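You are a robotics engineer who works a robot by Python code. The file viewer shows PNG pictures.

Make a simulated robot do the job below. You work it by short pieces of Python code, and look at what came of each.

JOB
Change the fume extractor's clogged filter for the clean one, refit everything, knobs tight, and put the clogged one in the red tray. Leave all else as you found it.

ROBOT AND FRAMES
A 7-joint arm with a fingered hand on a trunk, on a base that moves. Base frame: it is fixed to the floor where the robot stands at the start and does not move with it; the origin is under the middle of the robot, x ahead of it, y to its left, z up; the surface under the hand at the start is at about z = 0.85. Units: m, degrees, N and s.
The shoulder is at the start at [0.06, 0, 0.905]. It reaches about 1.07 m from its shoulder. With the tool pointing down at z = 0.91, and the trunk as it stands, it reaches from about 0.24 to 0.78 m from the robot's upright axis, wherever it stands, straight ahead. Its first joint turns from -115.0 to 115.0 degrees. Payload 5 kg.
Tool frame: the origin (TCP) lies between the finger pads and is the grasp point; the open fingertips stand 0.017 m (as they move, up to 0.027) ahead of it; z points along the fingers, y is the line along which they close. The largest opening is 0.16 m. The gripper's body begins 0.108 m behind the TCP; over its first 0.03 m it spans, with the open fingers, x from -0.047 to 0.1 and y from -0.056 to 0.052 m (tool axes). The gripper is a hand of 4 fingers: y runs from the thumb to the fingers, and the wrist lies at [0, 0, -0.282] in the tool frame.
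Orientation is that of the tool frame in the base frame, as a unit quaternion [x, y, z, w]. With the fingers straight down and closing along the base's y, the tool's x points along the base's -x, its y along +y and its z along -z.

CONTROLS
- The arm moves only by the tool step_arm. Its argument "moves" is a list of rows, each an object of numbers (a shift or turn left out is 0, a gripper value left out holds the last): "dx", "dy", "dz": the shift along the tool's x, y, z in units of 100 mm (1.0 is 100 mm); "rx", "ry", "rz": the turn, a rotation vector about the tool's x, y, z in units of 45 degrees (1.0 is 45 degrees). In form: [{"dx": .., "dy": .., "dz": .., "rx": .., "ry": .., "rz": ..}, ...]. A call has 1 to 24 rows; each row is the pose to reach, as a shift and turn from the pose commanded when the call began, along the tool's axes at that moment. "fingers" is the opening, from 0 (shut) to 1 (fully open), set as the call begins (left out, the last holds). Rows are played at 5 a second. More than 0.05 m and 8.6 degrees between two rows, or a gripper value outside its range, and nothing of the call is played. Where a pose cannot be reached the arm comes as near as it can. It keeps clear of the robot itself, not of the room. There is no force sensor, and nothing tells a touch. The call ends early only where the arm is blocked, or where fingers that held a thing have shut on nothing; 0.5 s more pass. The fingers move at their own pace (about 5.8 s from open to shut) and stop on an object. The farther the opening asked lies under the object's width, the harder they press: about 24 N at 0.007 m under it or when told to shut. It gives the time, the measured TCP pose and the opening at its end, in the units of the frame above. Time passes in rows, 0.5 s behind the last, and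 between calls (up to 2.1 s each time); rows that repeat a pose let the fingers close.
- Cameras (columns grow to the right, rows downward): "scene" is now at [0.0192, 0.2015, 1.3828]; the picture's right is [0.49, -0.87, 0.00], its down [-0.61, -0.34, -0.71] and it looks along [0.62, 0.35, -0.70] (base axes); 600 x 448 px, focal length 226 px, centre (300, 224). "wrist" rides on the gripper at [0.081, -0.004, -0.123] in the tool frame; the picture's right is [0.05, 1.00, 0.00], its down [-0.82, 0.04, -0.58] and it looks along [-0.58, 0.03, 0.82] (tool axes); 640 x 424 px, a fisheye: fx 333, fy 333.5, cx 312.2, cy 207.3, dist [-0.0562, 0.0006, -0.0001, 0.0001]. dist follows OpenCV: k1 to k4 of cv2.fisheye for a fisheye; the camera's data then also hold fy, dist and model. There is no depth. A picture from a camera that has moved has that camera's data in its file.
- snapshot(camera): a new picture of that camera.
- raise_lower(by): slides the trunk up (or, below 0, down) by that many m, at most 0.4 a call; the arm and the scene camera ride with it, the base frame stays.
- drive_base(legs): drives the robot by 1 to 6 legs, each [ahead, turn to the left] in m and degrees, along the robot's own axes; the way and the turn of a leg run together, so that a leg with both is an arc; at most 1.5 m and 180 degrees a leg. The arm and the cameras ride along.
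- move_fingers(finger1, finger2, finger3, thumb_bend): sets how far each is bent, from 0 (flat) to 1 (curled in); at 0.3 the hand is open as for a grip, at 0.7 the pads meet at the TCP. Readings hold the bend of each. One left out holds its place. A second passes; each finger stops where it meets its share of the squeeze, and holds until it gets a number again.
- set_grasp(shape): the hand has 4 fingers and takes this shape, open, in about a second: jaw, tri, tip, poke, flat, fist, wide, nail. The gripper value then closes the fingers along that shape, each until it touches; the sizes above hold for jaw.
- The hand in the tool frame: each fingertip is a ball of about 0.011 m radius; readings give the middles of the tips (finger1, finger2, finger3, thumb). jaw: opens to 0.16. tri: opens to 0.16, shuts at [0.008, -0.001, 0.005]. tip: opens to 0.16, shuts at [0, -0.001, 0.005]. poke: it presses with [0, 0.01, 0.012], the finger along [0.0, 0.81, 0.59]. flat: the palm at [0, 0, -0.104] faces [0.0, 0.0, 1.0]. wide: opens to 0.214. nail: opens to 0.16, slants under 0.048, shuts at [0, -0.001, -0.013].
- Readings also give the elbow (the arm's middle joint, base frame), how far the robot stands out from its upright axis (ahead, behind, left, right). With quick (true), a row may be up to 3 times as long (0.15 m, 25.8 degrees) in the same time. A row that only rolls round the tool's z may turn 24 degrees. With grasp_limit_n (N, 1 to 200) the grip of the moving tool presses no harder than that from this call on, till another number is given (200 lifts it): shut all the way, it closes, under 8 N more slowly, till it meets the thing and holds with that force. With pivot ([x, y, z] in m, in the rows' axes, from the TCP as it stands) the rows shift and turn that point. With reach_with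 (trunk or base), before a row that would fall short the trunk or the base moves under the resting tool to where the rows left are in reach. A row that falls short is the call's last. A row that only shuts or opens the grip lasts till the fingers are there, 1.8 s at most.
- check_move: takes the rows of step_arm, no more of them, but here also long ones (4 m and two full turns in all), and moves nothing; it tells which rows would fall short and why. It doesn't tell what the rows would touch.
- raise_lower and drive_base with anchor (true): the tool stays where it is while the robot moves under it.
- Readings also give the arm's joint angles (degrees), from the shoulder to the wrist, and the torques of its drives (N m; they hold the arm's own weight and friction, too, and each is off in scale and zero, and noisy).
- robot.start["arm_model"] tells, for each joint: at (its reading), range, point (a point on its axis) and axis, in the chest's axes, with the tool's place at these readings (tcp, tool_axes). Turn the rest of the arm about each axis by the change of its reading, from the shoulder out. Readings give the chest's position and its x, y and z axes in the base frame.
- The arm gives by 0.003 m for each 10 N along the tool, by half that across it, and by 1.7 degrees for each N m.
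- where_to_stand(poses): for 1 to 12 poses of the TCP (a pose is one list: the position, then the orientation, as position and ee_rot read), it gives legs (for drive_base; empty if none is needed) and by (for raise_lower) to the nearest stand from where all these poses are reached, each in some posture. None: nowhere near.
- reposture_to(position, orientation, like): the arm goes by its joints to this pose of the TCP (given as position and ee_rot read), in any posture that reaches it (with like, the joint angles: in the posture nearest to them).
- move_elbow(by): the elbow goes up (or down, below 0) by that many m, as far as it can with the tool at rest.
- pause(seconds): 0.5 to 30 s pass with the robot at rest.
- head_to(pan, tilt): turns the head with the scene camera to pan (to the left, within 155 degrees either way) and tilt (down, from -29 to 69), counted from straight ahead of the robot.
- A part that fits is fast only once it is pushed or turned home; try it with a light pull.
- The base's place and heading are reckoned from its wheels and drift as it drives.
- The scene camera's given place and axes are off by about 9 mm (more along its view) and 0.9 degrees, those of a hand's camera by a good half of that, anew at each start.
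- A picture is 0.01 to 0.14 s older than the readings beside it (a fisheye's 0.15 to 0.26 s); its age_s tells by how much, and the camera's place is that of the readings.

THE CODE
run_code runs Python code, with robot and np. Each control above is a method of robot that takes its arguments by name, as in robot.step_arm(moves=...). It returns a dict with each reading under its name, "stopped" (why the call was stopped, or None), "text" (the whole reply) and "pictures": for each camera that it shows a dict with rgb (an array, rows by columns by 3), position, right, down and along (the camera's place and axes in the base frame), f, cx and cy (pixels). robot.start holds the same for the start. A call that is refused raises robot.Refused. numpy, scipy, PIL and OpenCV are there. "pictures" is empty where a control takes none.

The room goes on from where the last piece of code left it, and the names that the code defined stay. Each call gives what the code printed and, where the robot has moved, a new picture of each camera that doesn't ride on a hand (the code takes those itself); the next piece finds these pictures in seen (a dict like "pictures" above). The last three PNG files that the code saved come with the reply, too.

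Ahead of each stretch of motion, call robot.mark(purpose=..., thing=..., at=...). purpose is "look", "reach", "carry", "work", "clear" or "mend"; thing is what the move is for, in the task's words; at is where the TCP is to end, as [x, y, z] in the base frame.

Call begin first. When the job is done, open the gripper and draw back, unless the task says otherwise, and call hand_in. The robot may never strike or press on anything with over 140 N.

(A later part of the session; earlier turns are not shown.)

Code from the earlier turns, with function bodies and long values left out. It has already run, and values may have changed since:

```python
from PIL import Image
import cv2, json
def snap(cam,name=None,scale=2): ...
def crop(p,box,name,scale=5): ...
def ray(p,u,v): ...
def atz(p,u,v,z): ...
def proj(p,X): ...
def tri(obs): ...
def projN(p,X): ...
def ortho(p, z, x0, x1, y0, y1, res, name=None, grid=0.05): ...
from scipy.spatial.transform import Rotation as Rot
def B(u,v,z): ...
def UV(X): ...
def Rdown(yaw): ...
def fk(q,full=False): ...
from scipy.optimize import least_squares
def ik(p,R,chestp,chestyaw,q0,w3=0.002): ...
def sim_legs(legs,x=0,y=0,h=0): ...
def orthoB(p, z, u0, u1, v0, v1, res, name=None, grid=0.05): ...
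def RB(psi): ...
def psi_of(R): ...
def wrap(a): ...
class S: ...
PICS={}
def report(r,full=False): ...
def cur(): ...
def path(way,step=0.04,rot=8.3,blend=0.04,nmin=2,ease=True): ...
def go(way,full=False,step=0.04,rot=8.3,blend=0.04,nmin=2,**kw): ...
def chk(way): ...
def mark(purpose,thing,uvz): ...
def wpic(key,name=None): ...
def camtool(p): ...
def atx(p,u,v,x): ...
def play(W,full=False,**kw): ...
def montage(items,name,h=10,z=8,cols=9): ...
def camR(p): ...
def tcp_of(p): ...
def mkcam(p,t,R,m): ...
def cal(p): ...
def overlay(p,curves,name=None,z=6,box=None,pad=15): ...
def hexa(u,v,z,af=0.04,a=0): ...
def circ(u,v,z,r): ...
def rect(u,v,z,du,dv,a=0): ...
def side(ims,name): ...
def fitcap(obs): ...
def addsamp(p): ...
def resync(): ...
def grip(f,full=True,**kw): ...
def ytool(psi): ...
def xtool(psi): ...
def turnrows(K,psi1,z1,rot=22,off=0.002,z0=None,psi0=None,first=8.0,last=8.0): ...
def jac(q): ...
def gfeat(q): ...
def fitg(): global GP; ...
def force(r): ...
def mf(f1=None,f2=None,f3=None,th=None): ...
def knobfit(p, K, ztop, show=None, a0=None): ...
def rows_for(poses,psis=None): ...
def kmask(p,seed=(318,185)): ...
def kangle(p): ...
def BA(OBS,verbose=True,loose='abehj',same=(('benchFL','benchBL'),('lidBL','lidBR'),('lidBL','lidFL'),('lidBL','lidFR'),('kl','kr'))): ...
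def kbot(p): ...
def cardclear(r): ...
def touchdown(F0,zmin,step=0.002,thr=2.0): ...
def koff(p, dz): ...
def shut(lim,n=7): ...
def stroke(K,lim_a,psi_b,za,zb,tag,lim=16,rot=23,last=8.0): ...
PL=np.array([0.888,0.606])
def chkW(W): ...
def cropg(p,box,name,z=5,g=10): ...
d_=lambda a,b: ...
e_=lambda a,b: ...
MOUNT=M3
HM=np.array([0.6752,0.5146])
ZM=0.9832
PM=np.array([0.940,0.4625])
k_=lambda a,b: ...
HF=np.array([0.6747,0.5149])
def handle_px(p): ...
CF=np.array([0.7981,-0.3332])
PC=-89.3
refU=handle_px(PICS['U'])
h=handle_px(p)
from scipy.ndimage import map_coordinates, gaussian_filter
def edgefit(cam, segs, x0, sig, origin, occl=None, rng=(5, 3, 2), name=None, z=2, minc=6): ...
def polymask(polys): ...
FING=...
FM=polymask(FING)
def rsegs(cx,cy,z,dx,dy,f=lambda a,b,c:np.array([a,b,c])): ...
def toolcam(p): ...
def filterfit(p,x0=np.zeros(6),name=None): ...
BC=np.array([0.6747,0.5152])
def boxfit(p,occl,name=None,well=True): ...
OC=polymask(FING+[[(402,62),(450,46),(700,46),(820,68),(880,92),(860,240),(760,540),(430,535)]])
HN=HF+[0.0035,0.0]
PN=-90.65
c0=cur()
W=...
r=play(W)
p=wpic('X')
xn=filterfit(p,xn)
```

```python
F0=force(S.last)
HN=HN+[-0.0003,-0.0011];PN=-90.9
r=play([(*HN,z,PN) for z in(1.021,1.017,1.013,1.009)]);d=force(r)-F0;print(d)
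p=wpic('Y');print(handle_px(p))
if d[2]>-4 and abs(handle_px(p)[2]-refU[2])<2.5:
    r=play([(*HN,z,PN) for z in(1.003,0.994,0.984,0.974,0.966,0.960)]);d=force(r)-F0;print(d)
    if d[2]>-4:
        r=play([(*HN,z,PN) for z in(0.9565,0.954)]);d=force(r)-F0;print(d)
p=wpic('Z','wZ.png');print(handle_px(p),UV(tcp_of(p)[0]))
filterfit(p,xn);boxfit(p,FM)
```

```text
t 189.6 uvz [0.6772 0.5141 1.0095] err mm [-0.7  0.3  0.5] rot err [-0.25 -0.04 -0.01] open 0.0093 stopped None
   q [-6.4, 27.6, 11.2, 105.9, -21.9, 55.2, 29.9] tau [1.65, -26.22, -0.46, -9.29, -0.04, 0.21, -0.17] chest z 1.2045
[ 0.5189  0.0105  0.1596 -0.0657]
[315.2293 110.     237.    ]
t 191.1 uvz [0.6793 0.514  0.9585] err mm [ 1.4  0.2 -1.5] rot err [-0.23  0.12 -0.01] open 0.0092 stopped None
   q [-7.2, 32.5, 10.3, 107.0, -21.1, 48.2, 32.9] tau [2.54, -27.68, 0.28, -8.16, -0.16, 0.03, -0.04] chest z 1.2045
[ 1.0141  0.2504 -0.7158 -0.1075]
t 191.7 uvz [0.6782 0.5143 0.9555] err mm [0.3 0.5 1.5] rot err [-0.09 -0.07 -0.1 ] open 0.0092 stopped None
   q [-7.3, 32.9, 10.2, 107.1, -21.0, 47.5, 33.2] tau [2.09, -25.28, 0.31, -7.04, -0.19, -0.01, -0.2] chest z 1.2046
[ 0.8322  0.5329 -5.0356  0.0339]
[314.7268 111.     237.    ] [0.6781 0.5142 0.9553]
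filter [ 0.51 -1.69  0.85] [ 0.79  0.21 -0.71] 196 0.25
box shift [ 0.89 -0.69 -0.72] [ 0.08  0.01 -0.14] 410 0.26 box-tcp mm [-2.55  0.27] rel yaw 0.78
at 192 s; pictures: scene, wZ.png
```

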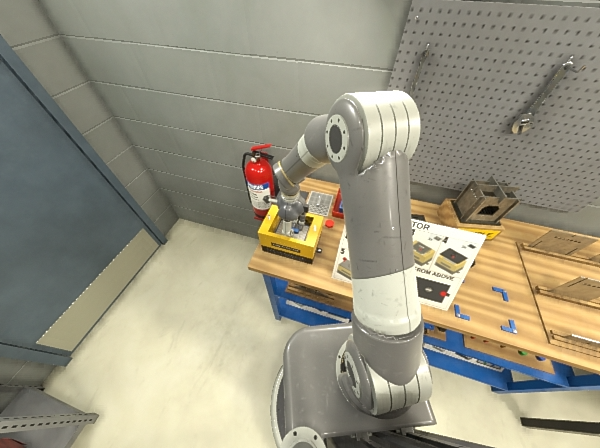

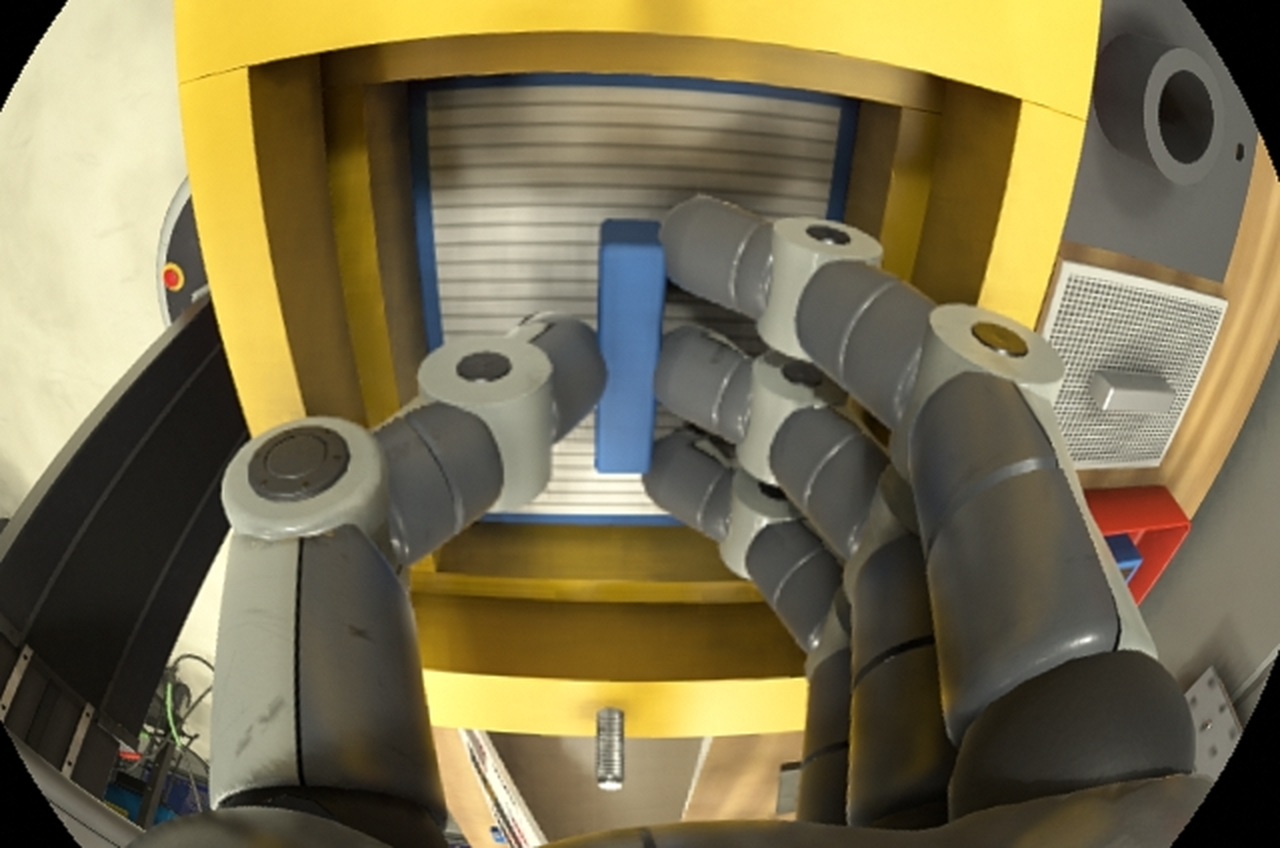

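```python
mark("clear","clean filter",(*HN,1.03))
r=play([(*HN,0.956,PN)]*3,True,fingers=0.023/0.16);print(force(r))
if r['opening']>0.02:
    mark("reach","mesh",(*PM,0.8745))
    r=play([(*HN,z,PN) for z in(0.963,0.98,1.005,1.035,1.05)])
    p=wpic('a2','wa2.png')
    W=list(path([(0.72,0.508,1.075,-105),(0.93,0.465,1.06,-180),(*PM,1.0,-180),(*PM,0.895,-180)],step=0.042,rot=8.4,blend=0.05))+[(*PM,0.882,-180),(*PM,0.8745,-180)]
    if chkW(W):
        r=play(W,True,fingers=0.030/0.16);print(force(r))
        p=wpic('b2','wb2.png')
```

```text
t 192.8 uvz [0.6754 0.5139 0.9563] err mm [-2.5  0.1  0.3] rot err [-0.25 -0.04 -0.01] open 0.0206 stopped None
   q [-7.4, 32.7, 10.2, 107.2, -21.1, 47.6, 33.2] tau [3.33, -26.86, -1.37, -8.32, -0.6, -0.35, -0.09] chest z 1.2045
   tips [[0.0302, 0.0191, 0.0057], [0.0004, 0.0197, 0.0053], [-0.0303, 0.0212, 0.0067], [0.0003, -0.0244, 0.0049]] bend [0.65, 0.65, 0.65, 0.65]
[ 3.3994 -0.4879 -1.6435 -0.0832]
t 194.3 uvz [0.677 0.514 1.051] err mm [-0.9  0.2  1. ] rot err [-0.09 -0.07 -0.1 ] open 0.0237 stopped None
   q [-6.6, 24.0, 11.0, 104.3, -22.2, 61.1, 26.9] tau [0.91, -25.01, 0.29, -9.19, -0.32, 0.34, -0.09] chest z 1.2045
18 every row is in reach
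t 198.2 uvz [0.9418 0.462  0.8755] err mm [ 1.8 -0.5  1. ] rot err [0.36 0.06 0.15] open 0.0306 stopped None
   q [-3.0, 67.3, -8.0, 53.3, -10.6, 70.5, 88.1] tau [1.61, -36.08, -2.9, -9.68, -0.08, 0.35, -0.06] chest z 1.2055
   tips [[0.0302, 0.025, 0.0066], [0.0004, 0.0253, 0.0061], [-0.0303, 0.0259, 0.0057], [0.0005, -0.0278, 0.0043]] bend [0.63, 0.63, 0.63, 0.62]
[ 0.4098  0.2707 -2.1907 -0.1279]
at 198 s; pictures: scene, wa2.png, wb2.png
```

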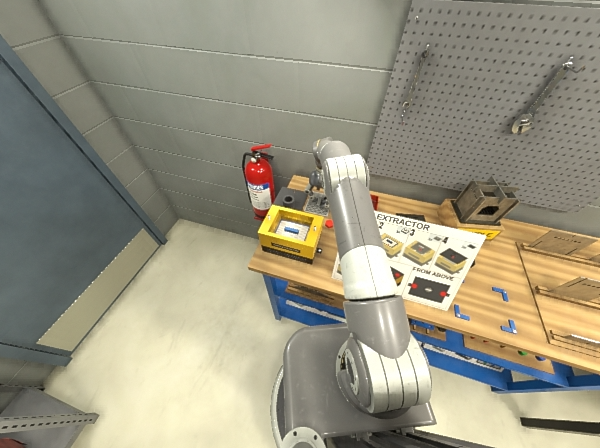

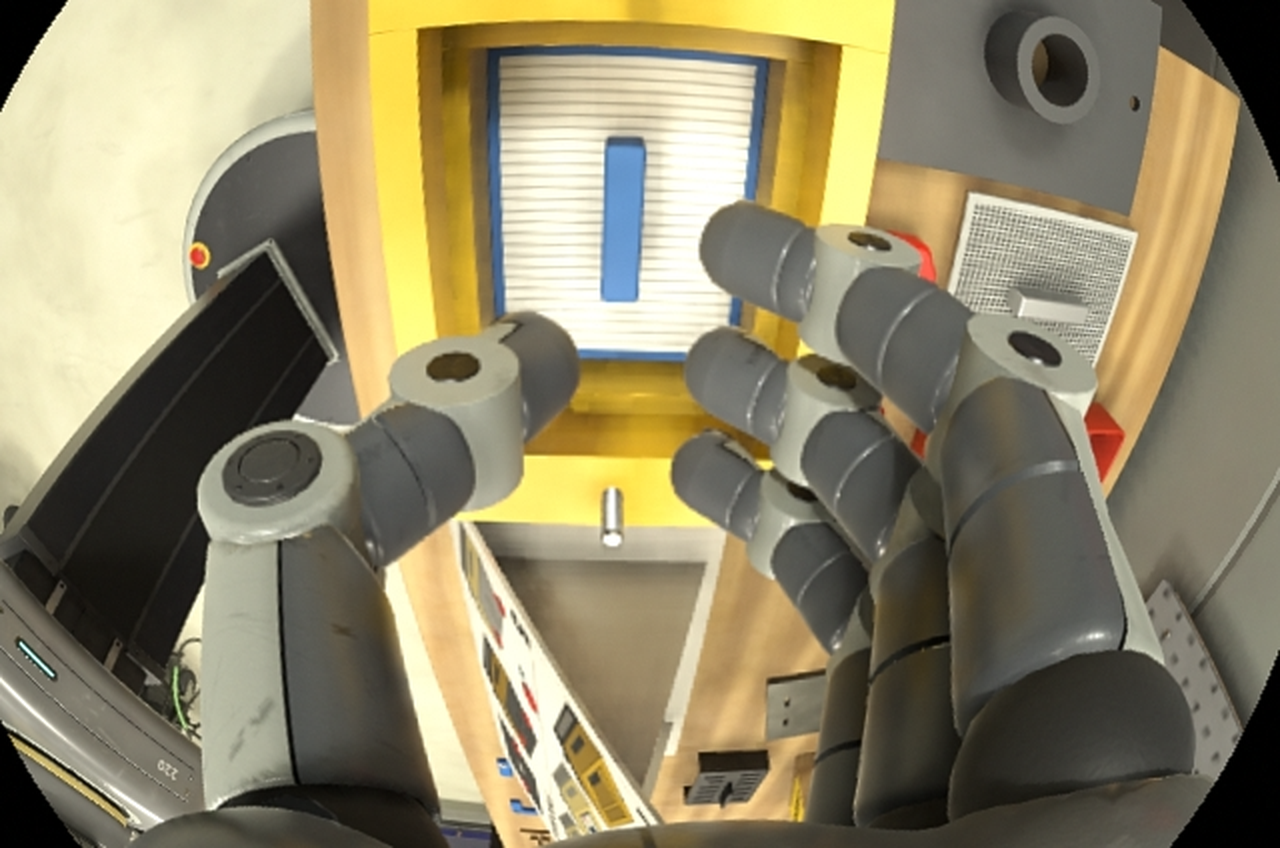

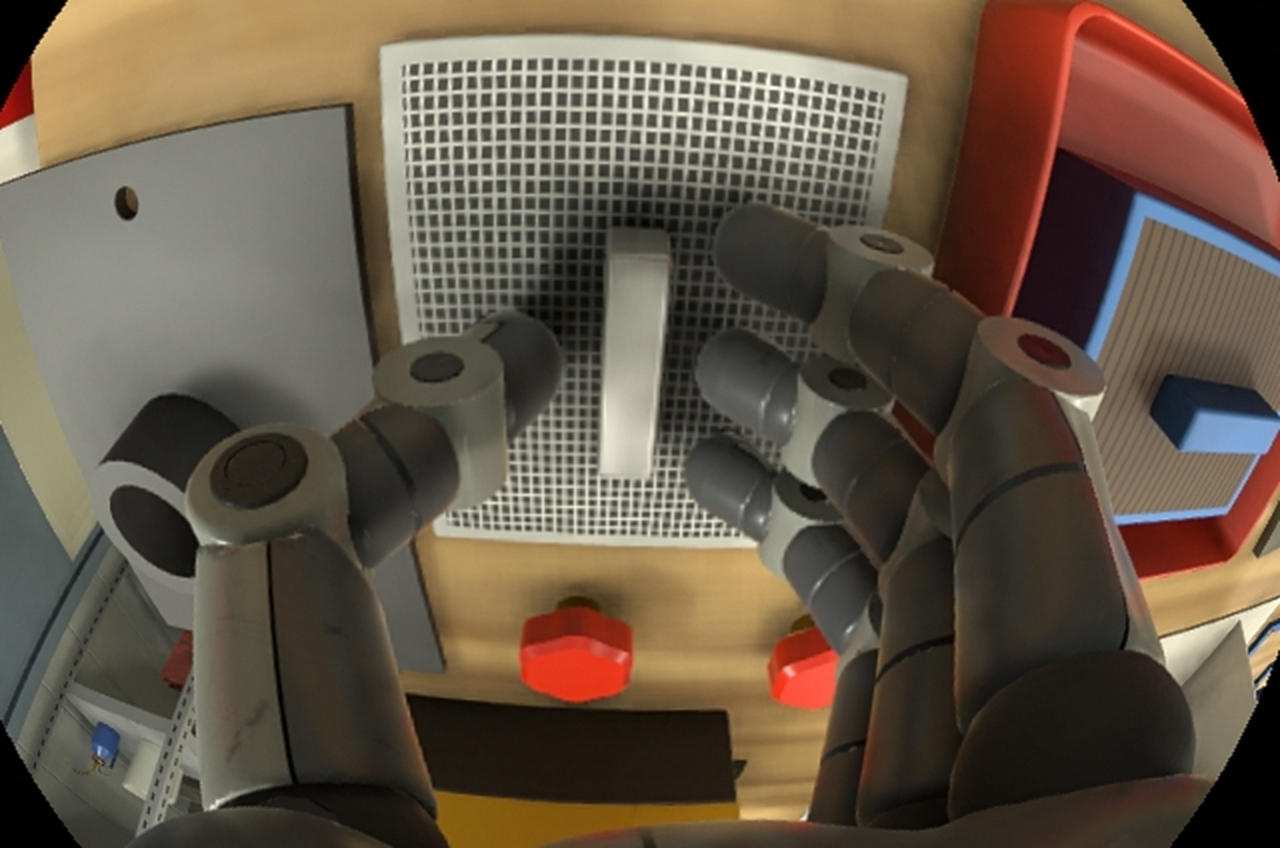

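```python
def meshfit(p,x0=np.zeros(6),name=None,rng=(5,3,2)):
    segs=rsegs(0,0,0.018,0.146,0.115)+[((-0.03,-0.005,0.003),(-0.03,0.005,0.003))]
    x,n,e=edgefit(toolcam(p),segs,np.array(x0),[.005,.005,.002,.03,.03,.05],(0,0,0.018),FM,name=name,rng=rng);print('mesh',np.round(x[:3]*1000,2),np.round(np.degrees(x[3:]),2),n,round(e,2));return x
PMg=PM+[-0.0012,0]
r=play([(*PMg,0.874,-180)]*8,True,fingers=0.0,grasp_limit_n=18);print(force(r))
if 0.006<r['opening']<0.015:
    mark("carry","mesh",(*HM,ZM))
    r=play([(*PMg,z,-180) for z in(0.878,0.886,0.90,0.92,0.94)]);print(force(r))
    p=wpic('c2','wc2.png')
    if 0.006<r['opening']<0.015 and not r['stopped']:
        W=list(path([(*PMg,1.06,-180),(0.78,0.50,1.075,-130),(*HM,1.07,-90),(*HM,1.03,-90)],step=0.038,rot=8.4,blend=0.04))+[(*HM,1.021,-90)]
        if chkW(W):
            r=play(W,True);print(force(r))
            p=wpic('d2','wd2.png')
```

```text
t 200.0 uvz [0.9396 0.4633 0.8739] err mm [ 0.8  0.8 -0.1] rot err [0.36 0.06 0.15] open 0.0115 stopped None
   q [-3.0, 67.0, -8.0, 53.9, -10.5, 70.0, 88.2] tau [0.74, -35.49, -2.14, -8.87, -0.1, 0.43, -0.18] chest z 1.2054
   tips [[0.03, 0.014, 0.0063], [0.0001, 0.0136, 0.0058], [-0.0296, 0.0138, 0.0068], [0.0004, -0.018, 0.0028]] bend [0.69, 0.68, 0.68, 0.66]
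[-0.398   0.6533 -3.1441  0.0374]
t 201.5 uvz [0.9365 0.4635 0.9403] err mm [-2.3  1.   0.3] rot err [0.38 0.17 0.15] open 0.0112 stopped None
   q [-2.9, 60.9, -7.4, 55.5, -13.6, 75.4, 87.0] tau [2.95, -38.78, -2.66, -10.63, -0.35, 0.14, -0.18] chest z 1.2049
[ 0.6227 -0.5162  1.4191  0.0056]
16 every row is in reach
t 205.3 uvz [0.6748 0.5154 1.0217] err mm [-0.4  0.8  0.7] rot err [-0.04  0.25  0.08] open 0.0112 stopped None
   q [-5.9, 26.6, 12.0, 105.7, -22.1, 56.8, 28.5] tau [2.58, -25.89, 0.02, -8.53, -0.09, 0.13, -0.21] chest z 1.2054
   tips [[0.03, 0.014, 0.0063], [0.0001, 0.0136, 0.0058], [-0.0296, 0.0138, 0.0068], [0.0004, -0.018, 0.0028]] bend [0.69, 0.68, 0.68, 0.66]
[ 0.3368  0.1629  0.3177 -0.0048]
at 205 s; pictures: scene, wc2.png, wd2.png
```

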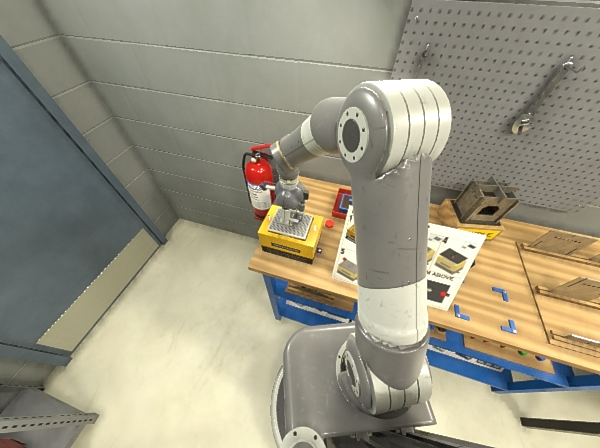

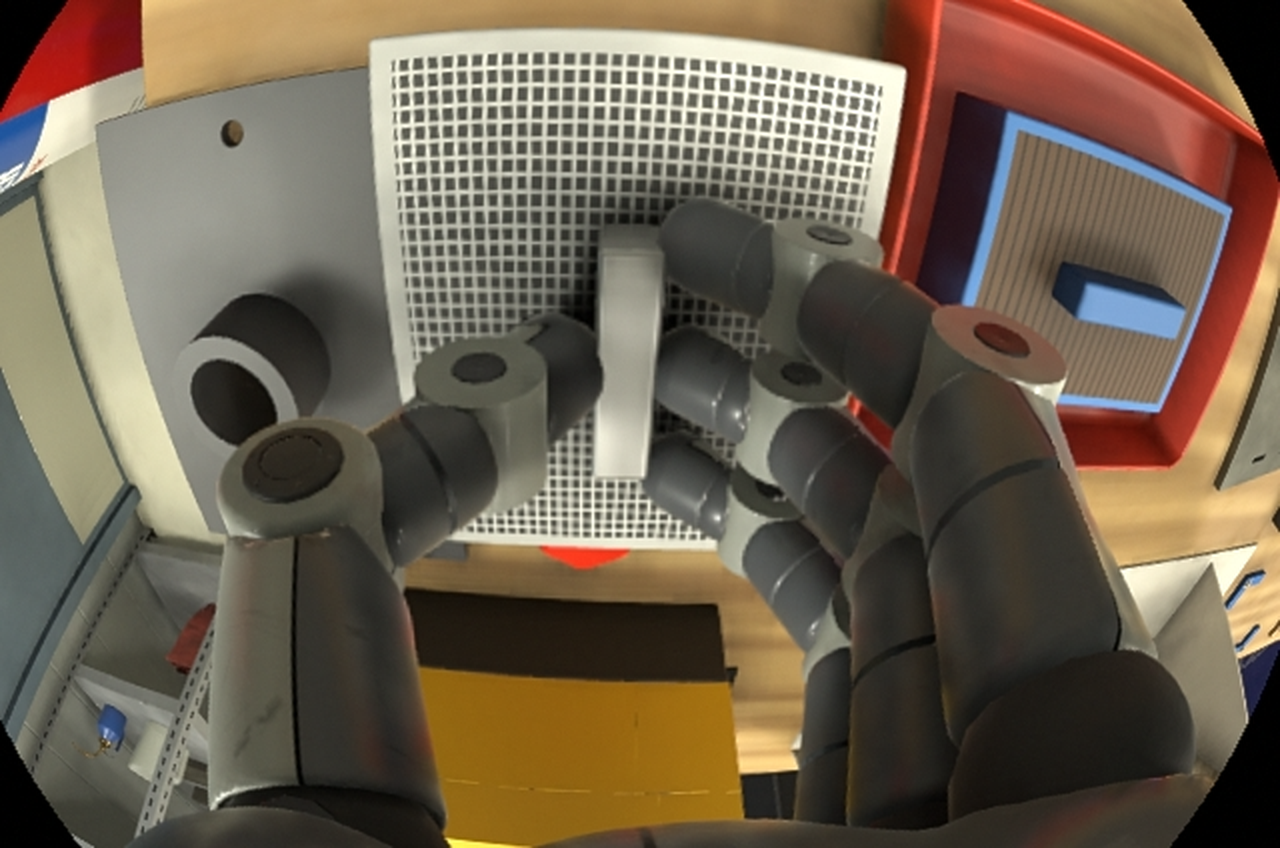

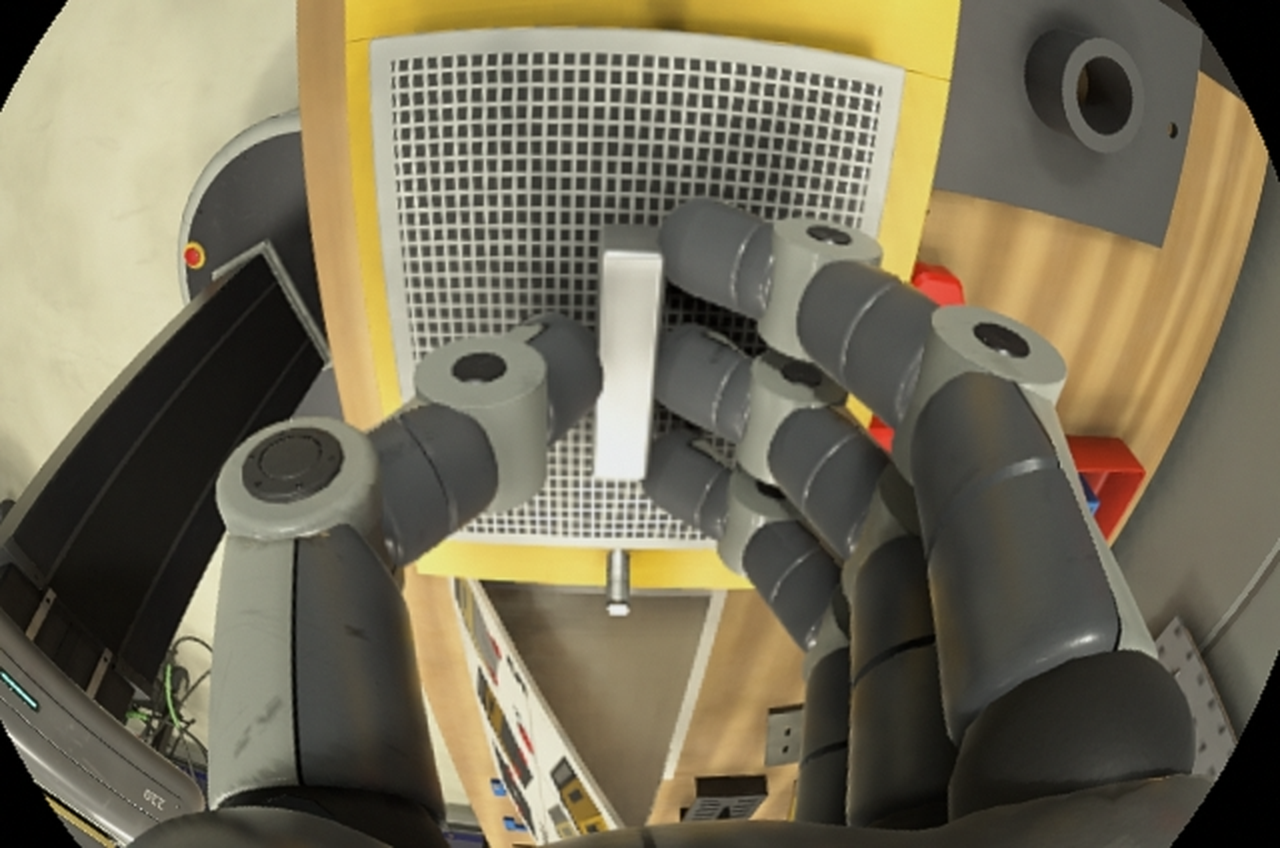

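```python
p=wpic('d2')
xm0=meshfit(PICS['H']);xm=meshfit(p,[0,-0.002,0,0,0,0],'c0.png')
OM=polymask(FING+[[(360,30),(560,16),(760,30),(916,60),(890,240),(760,560),(400,556)]])
d,a=boxfit(p,OM,'c1.png',well=False);boxfit(PICS['G'],FM,well=False)
print('stud',UV(atz(cal(p),309,305.3,1.009))-UV(tcp_of(p)[0]),UV(atz(cal(PICS['X']),304.7,302,1.009))-UV(tcp_of(PICS['X'])[0]))
```

```text
mesh [ 0.5  -0.9  -0.02] [ 0.42 -0.13  0.22] 150 0.27
mesh [ 0.58 -2.12  0.02] [ 0.25  0.38 -0.13] 151 0.25
box shift [ 0.79 -0.6   1.85] [ 0.   0.  -0.4] 145 0.24 box-tcp mm [ 0.92 -1.31] rel yaw -0.38
box shift [ 0.07 -0.47  0.32] [ 0.01 -0.01 -0.23] 306 0.25 box-tcp mm [0.59 0.14] rel yaw -0.38
stud [ 0.0008 -0.0959 -0.0122] [-0.0025 -0.0955 -0.0143]
at 205 s; pictures: c0.png, c1.png
```

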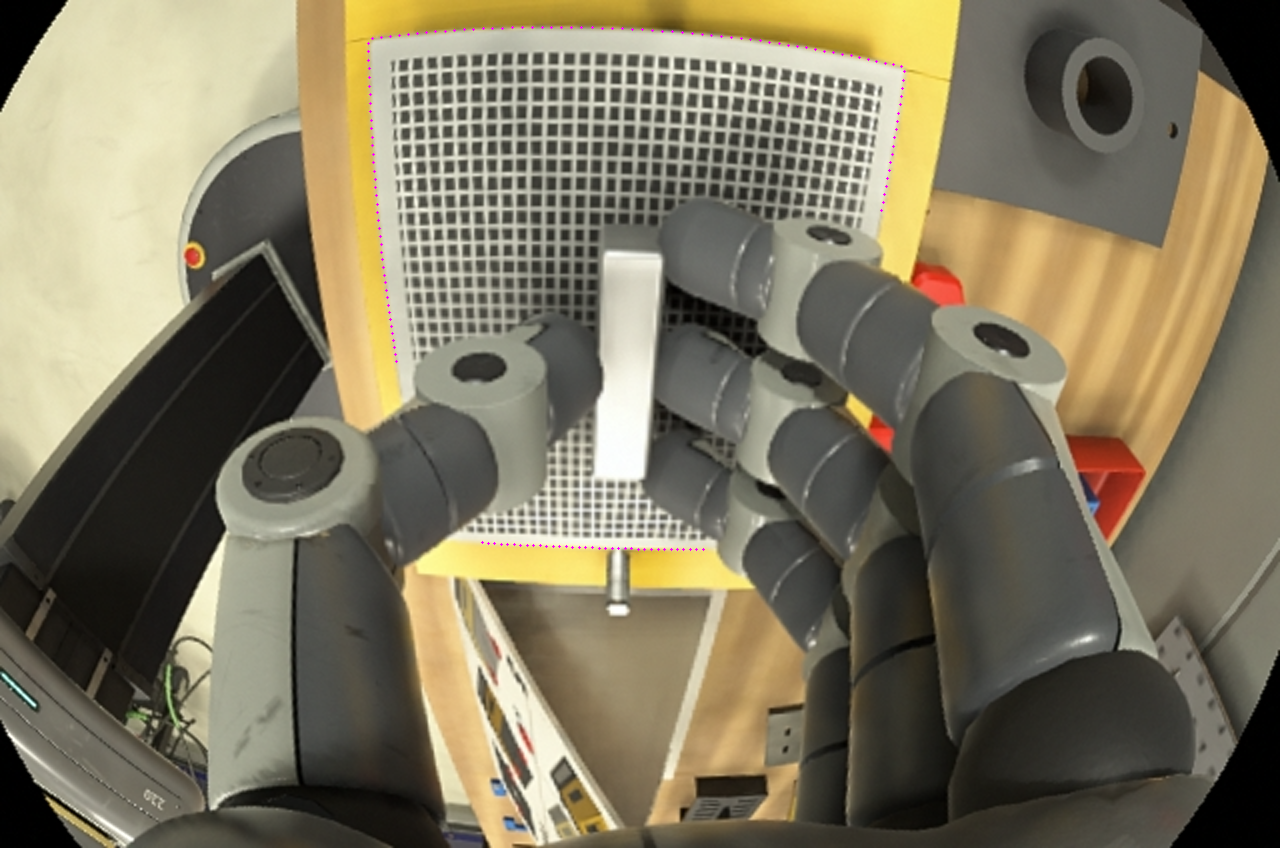

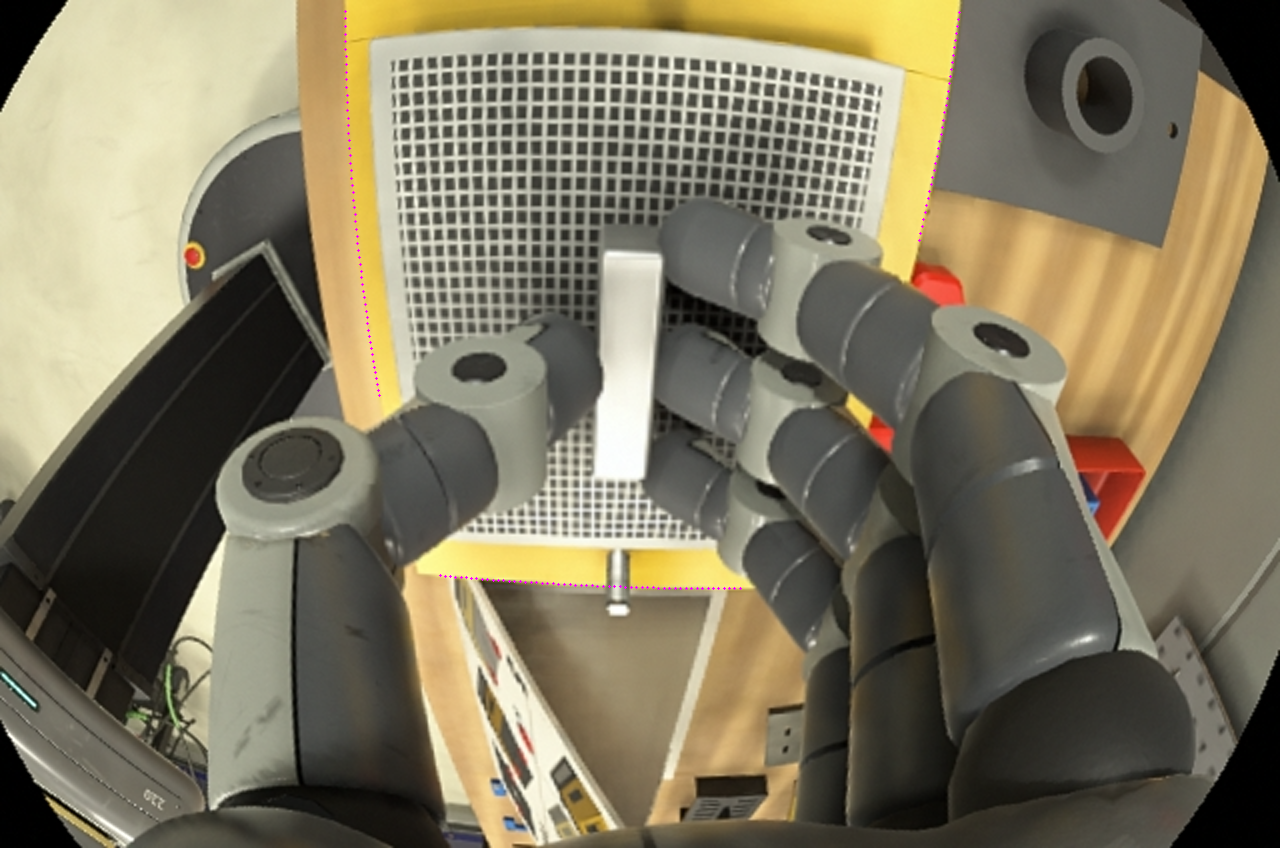

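```python
F0=force(S.last)
HM2=HM+[0.0027,-0.0014];PM2=-90.4
r=play([(*HM2,z,PM2) for z in(1.018,1.013,1.008,1.003)]);d=force(r)-F0;print(d)
p=wpic('e2');x=meshfit(p,xm)
if d[2]>-3 and np.abs(np.degrees(x[3:5]-xm[3:5])).max()<1.5:
    r=play([(*HM2,z,PM2) for z in(0.997,0.990,0.985,0.9815)]);d=force(r)-F0;print(d)
p=wpic('f2','wf2.png');meshfit(p,xm);boxfit(p,FM,well=False);print(UV(tcp_of(p)[0]))
```

```text
t 206.4 uvz [0.6776 0.5147 1.0032] err mm [-0.3  1.5  0.2] rot err [-0.04  0.25  0.32] open 0.0112 stopped None
   q [-5.9, 28.3, 11.7, 106.1, -21.8, 54.4, 29.3] tau [0.72, -26.4, 0.17, -8.78, -0.09, 0.29, -0.22] chest z 1.2054
[-0.6659  0.255   1.1992  0.0486]
mesh [ 2.34 -2.04  1.11] [0.43 1.81 0.09] 146 0.27
t 207.4 uvz [0.6776 0.5145 0.9824] err mm [-0.3  1.3  0.9] rot err [0.06 0.32 0.32] open 0.0109 stopped None
   q [-6.2, 30.4, 11.3, 106.5, -21.5, 51.4, 30.5] tau [1.51, -25.31, -0.44, -7.76, -0.1, 0.22, -0.14] chest z 1.2054
[ 0.085  -0.0305 -2.1271 -0.0667]
mesh [ 1.83 -2.06 -0.29] [ 0.27 -0.34 -0.03] 150 0.24
box shift [ 0.03  0.08 -2.9 ] [ 0.05  0.01 -0.18] 297 0.26 box-tcp mm [-2.72  0.77] rel yaw -0.08
[0.6774 0.5145 0.9819]
at 207 s; pictures: scene, wf2.png
```

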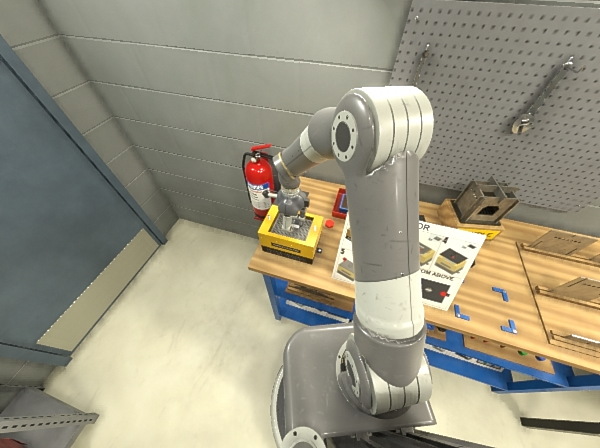

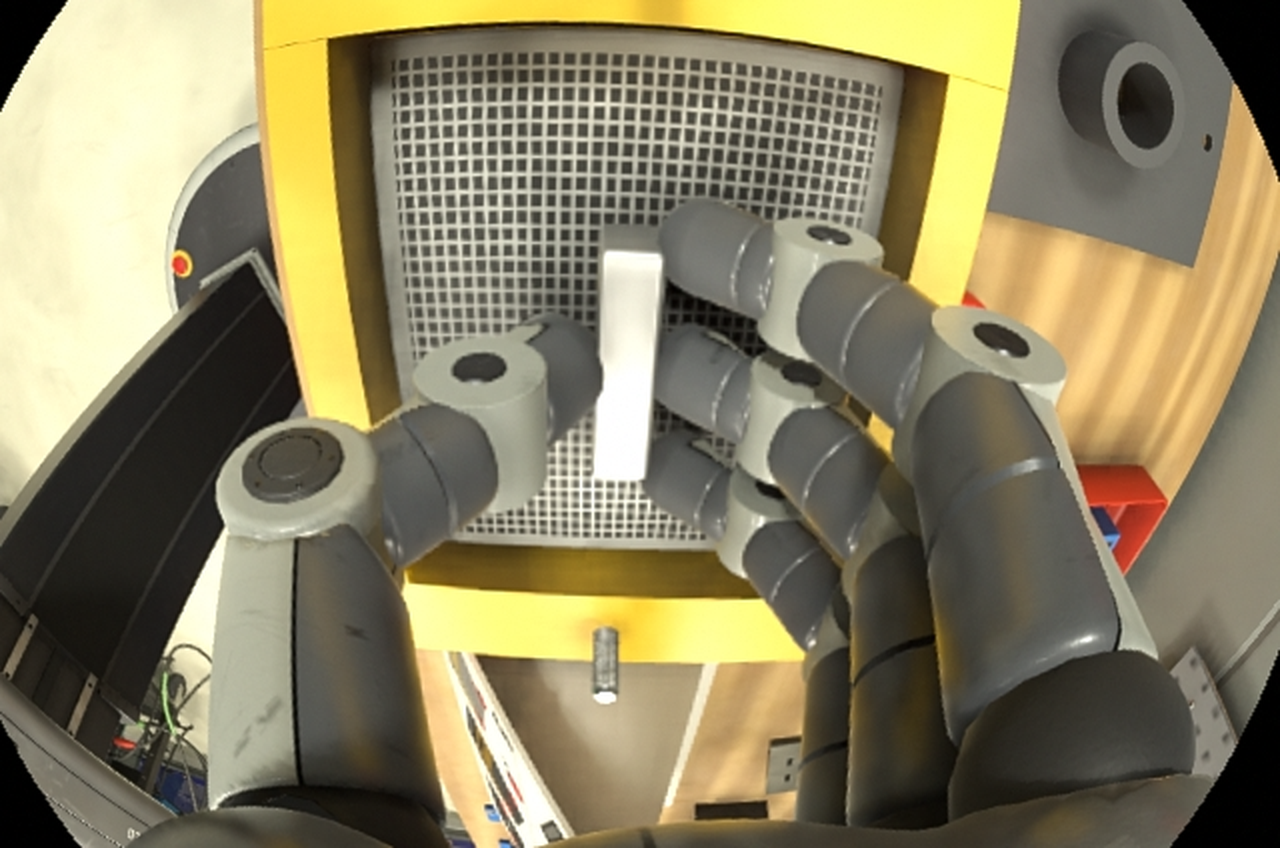

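```python
p=wpic('f3');boxfit(p,FM,well=False)
mark("clear","mesh",(*HM2,1.05))
r=play([(*HM2,0.9825,PM2)]*3,True,fingers=0.030/0.16);print(force(r))
if r['opening']>0.025:
    mark("reach","lid",(*PL,0.878))
    r=play([(*HM2,z,PM2) for z in(0.99,1.008,1.03,1.045)])
    p=wpic('g2','wg2.png')
    W=list(path([(0.71,0.53,1.07,-105),(0.885,0.603,1.06,-180),(*PL,1.0,-180),(*PL,0.90,-180)],step=0.04,rot=8.4,blend=0.05))+[(*PL,0.886,-180),(*PL,0.878,-180)]
    if chkW(W):
        r=play(W,True,fingers=0.076/0.16);print(force(r))
        p=wpic('h2','wh2.png')
```

```text
box shift [ 0.02  0.08 -2.91] [ 0.05  0.02 -0.19] 297 0.26 box-tcp mm [-2.72  0.77] rel yaw -0.09
t 208.5 uvz [0.6766 0.5147 0.9823] err mm [-1.3  1.5 -0.2] rot err [0.06 0.32 0.48] open 0.0332 stopped None
   q [-6.2, 30.2, 11.3, 106.7, -21.4, 51.4, 30.6] tau [1.77, -26.1, -0.67, -8.32, -0.42, 0.12, -0.13] chest z 1.2054
   tips [[0.0301, 0.0247, 0.0052], [0.0001, 0.0239, 0.0067], [-0.0298, 0.0249, 0.0061], [0.0004, -0.031, 0.0044]] bend [0.63, 0.63, 0.63, 0.61]
[ 1.1834 -0.4945 -0.2874 -0.0263]
t 209.8 uvz [0.6782 0.5123 1.0439] err mm [ 0.3 -0.9 -1.1] rot err [0.06 0.32 0.48] open 0.0324 stopped None
   q [-5.7, 24.7, 11.8, 104.6, -22.2, 60.2, 26.3] tau [1.8, -24.87, -0.47, -10.09, -0.3, 0.3, -0.11] chest z 1.2054
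18 every row is in reach
t 213.8 uvz [0.8864 0.6054 0.8789] err mm [-1.6 -0.6  0.9] rot err [-0.13 -0.09 -0.07] open 0.0748 stopped None
   q [-13.5, 70.8, -5.9, 45.3, -15.1, 75.7, 100.0] tau [1.85, -38.83, -2.57, -9.5, -0.27, 0.24, -0.13] chest z 1.2051
   tips [[0.0303, 0.0483, 0.0063], [-0.0003, 0.0477, 0.0055], [-0.0298, 0.0482, 0.0064], [0.0006, -0.0498, 0.0036]] bend [0.51, 0.51, 0.51, 0.51]
[ 0.2517 -0.3213 -0.8535 -0.0233]
at 214 s; pictures: scene, wg2.png, wh2.png
```

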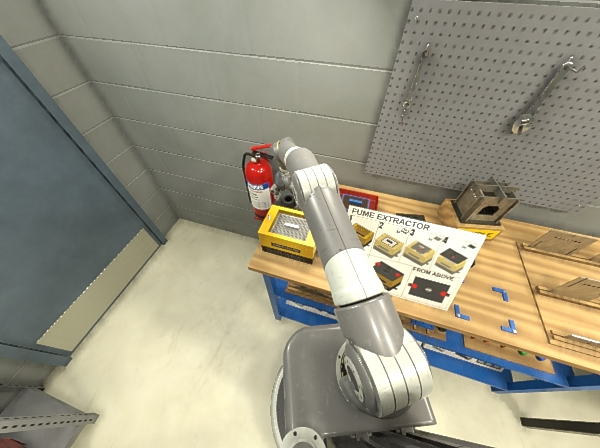

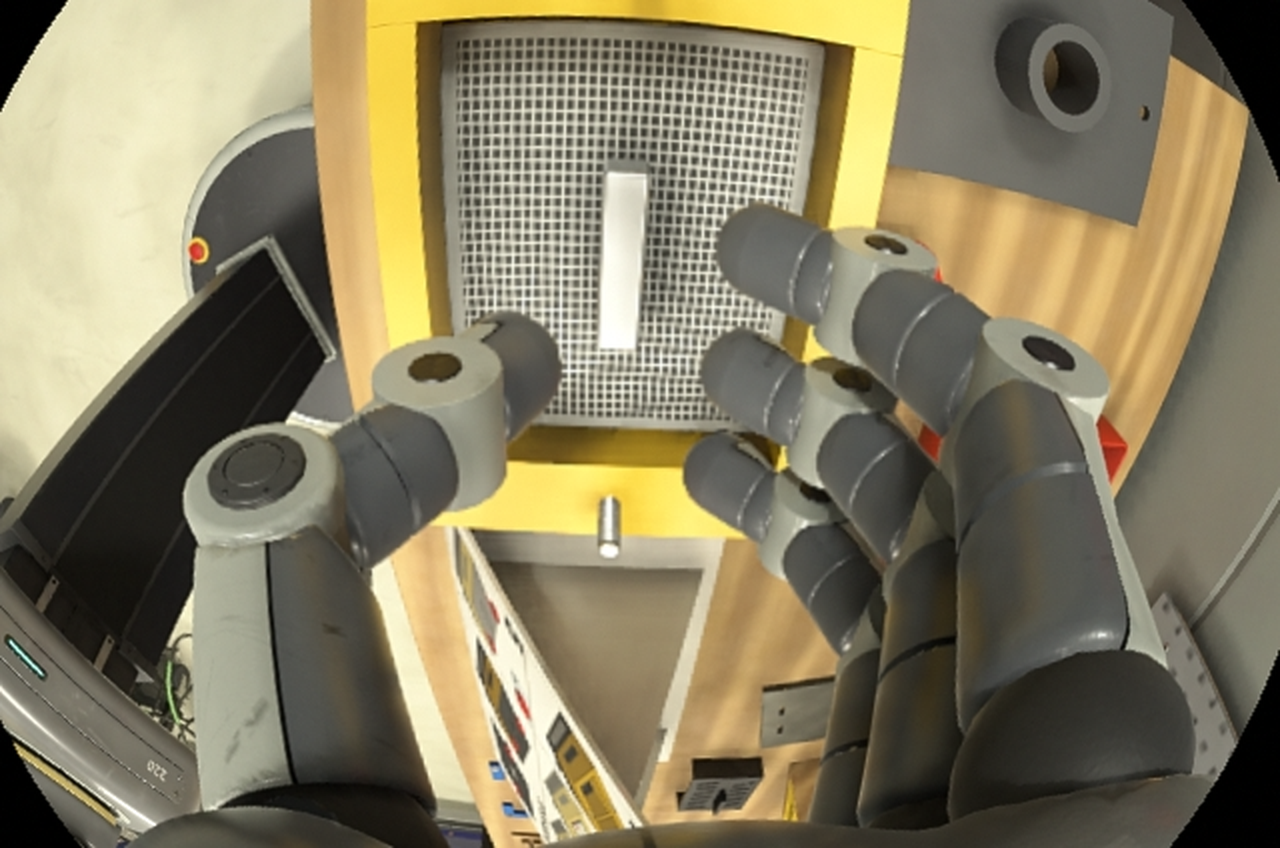

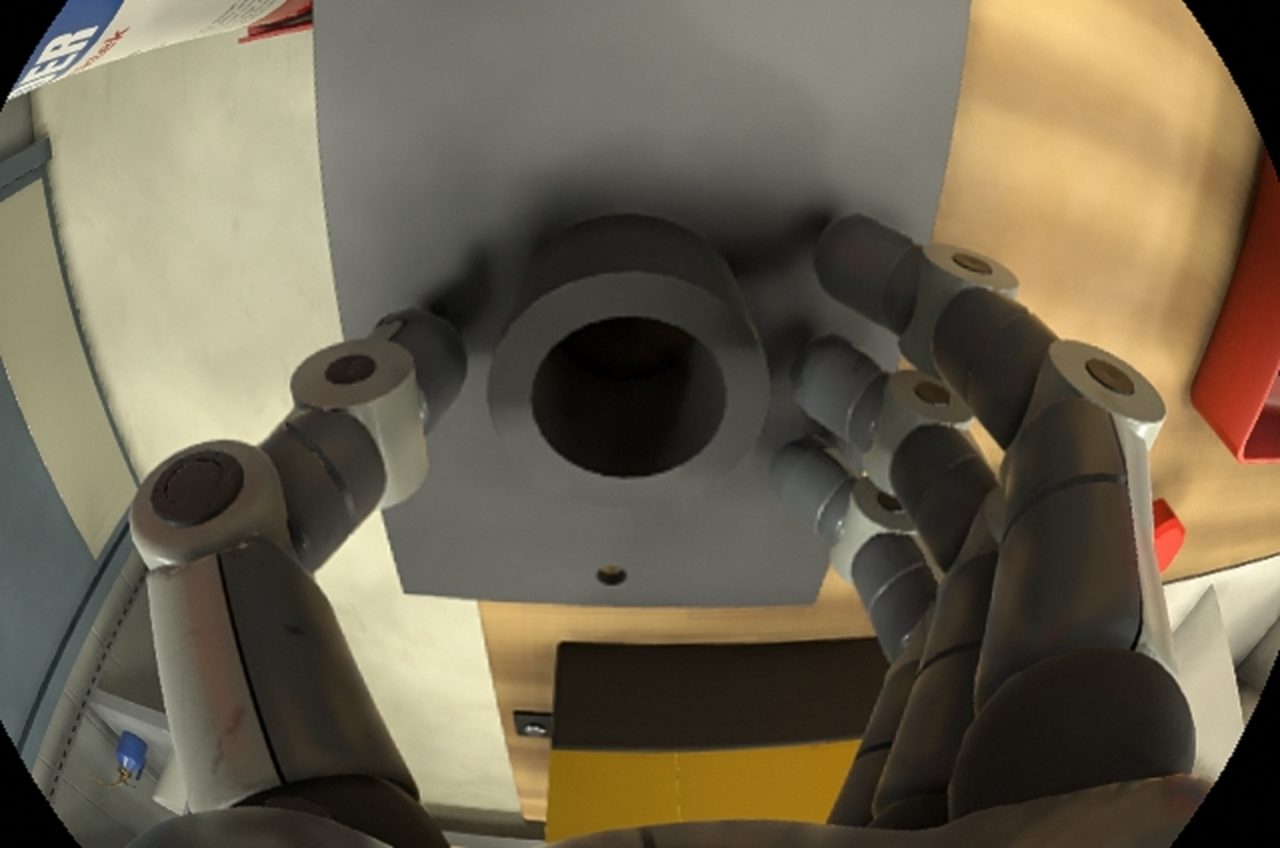

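```python
def relfit(p,kind,name=None):
    c=cal(p)
    FW=polymask([[(340,340),(450,300),(560,300),(600,370),(540,450),(530,510),(440,540),(400,590),(455,848),(160,848),(160,430),(340,400)],[(690,225),(740,190),(960,215),(1010,300),(1130,350),(1200,700),(1200,848),(790,848),(790,640),(720,560),(660,480),(675,370)]])
    segs=rsegs(*BC,0.985,0.119,0.149,B)+rsegs(*BC,0.985,0.148,0.218,B)
    xb,n,e=edgefit(c,segs,np.zeros(6),[.005,.005,.005,.0005,.0005,.02],B(*BC,0.985),FW)
    if kind=='mesh': segs=rsegs(*BC,0.9645,0.115,0.146,B);segs=[segs[0],segs[1],segs[2]]+rsegs(*BC,0.980,0.012,0.06,B)
    else: segs=rsegs(*BC,0.936,0.090,0.120,B)+rsegs(*BC,0.936,0.098,0.128,B)[:3]+rsegs(*BC,0.953,0.014,0.06,B)[:3]
    x,n2,e2=edgefit(c,segs,np.r_[xb[:3],0,0,xb[5]],[.005,.005,.005,.0005,.0005,.02],B(*BC,0.96),FW,rng=(2.5,2,1.5),name=name)
    print(kind,'box',np.round(UV(xb[:3])*1000,1),'rel',np.round(UV(x[:3]-xb[:3])*1000,1),round(np.degrees(x[5]-xb[5]),2),n2,round(e2,2))
relfit(PICS['E'],'mesh','c0.png');relfit(PICS['F'],'mesh');relfit(PICS['g2'],'mesh','c1.png');relfit(PICS['f3'],'mesh')
relfit(PICS['L'],'filter');relfit(PICS['M'],'filter');relfit(PICS['a2'],'filter');relfit(PICS['Z'],'filter')
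```

```text
mesh box [-0.5 -0.2  0.7] rel [-0.1  0.5 -0.9] -0.19 168 0.25
mesh box [ 0.3 -0.2  0.7] rel [-0.1  1.8 -0.6] -0.04 144 0.24
mesh box [ 0.8 -0.9  0.6] rel [-0.3  0.3 -0.9] -0.08 158 0.25
mesh box [ 0.   0.1 -3. ] rel [0.8 0.7 2.7] 0.69 145 0.28
filter box [-0.9 -1.   2.9] rel [-0.1 -1.  -2.5] -0.02 286 0.27
filter box [0.3 0.2 0.3] rel [-0.2 -0.7 -1.9] -0.18 219 0.32
filter box [ 0.1 -0.1  1.4] rel [ 0.6  0.2 -2.2] -0.06 295 0.26
filter box [ 0.9 -0.7 -0.7] rel [ 0.7  0.3 -0. ] 0.06 222 0.32
at 214 s; pictures: c0.png, c1.png
```

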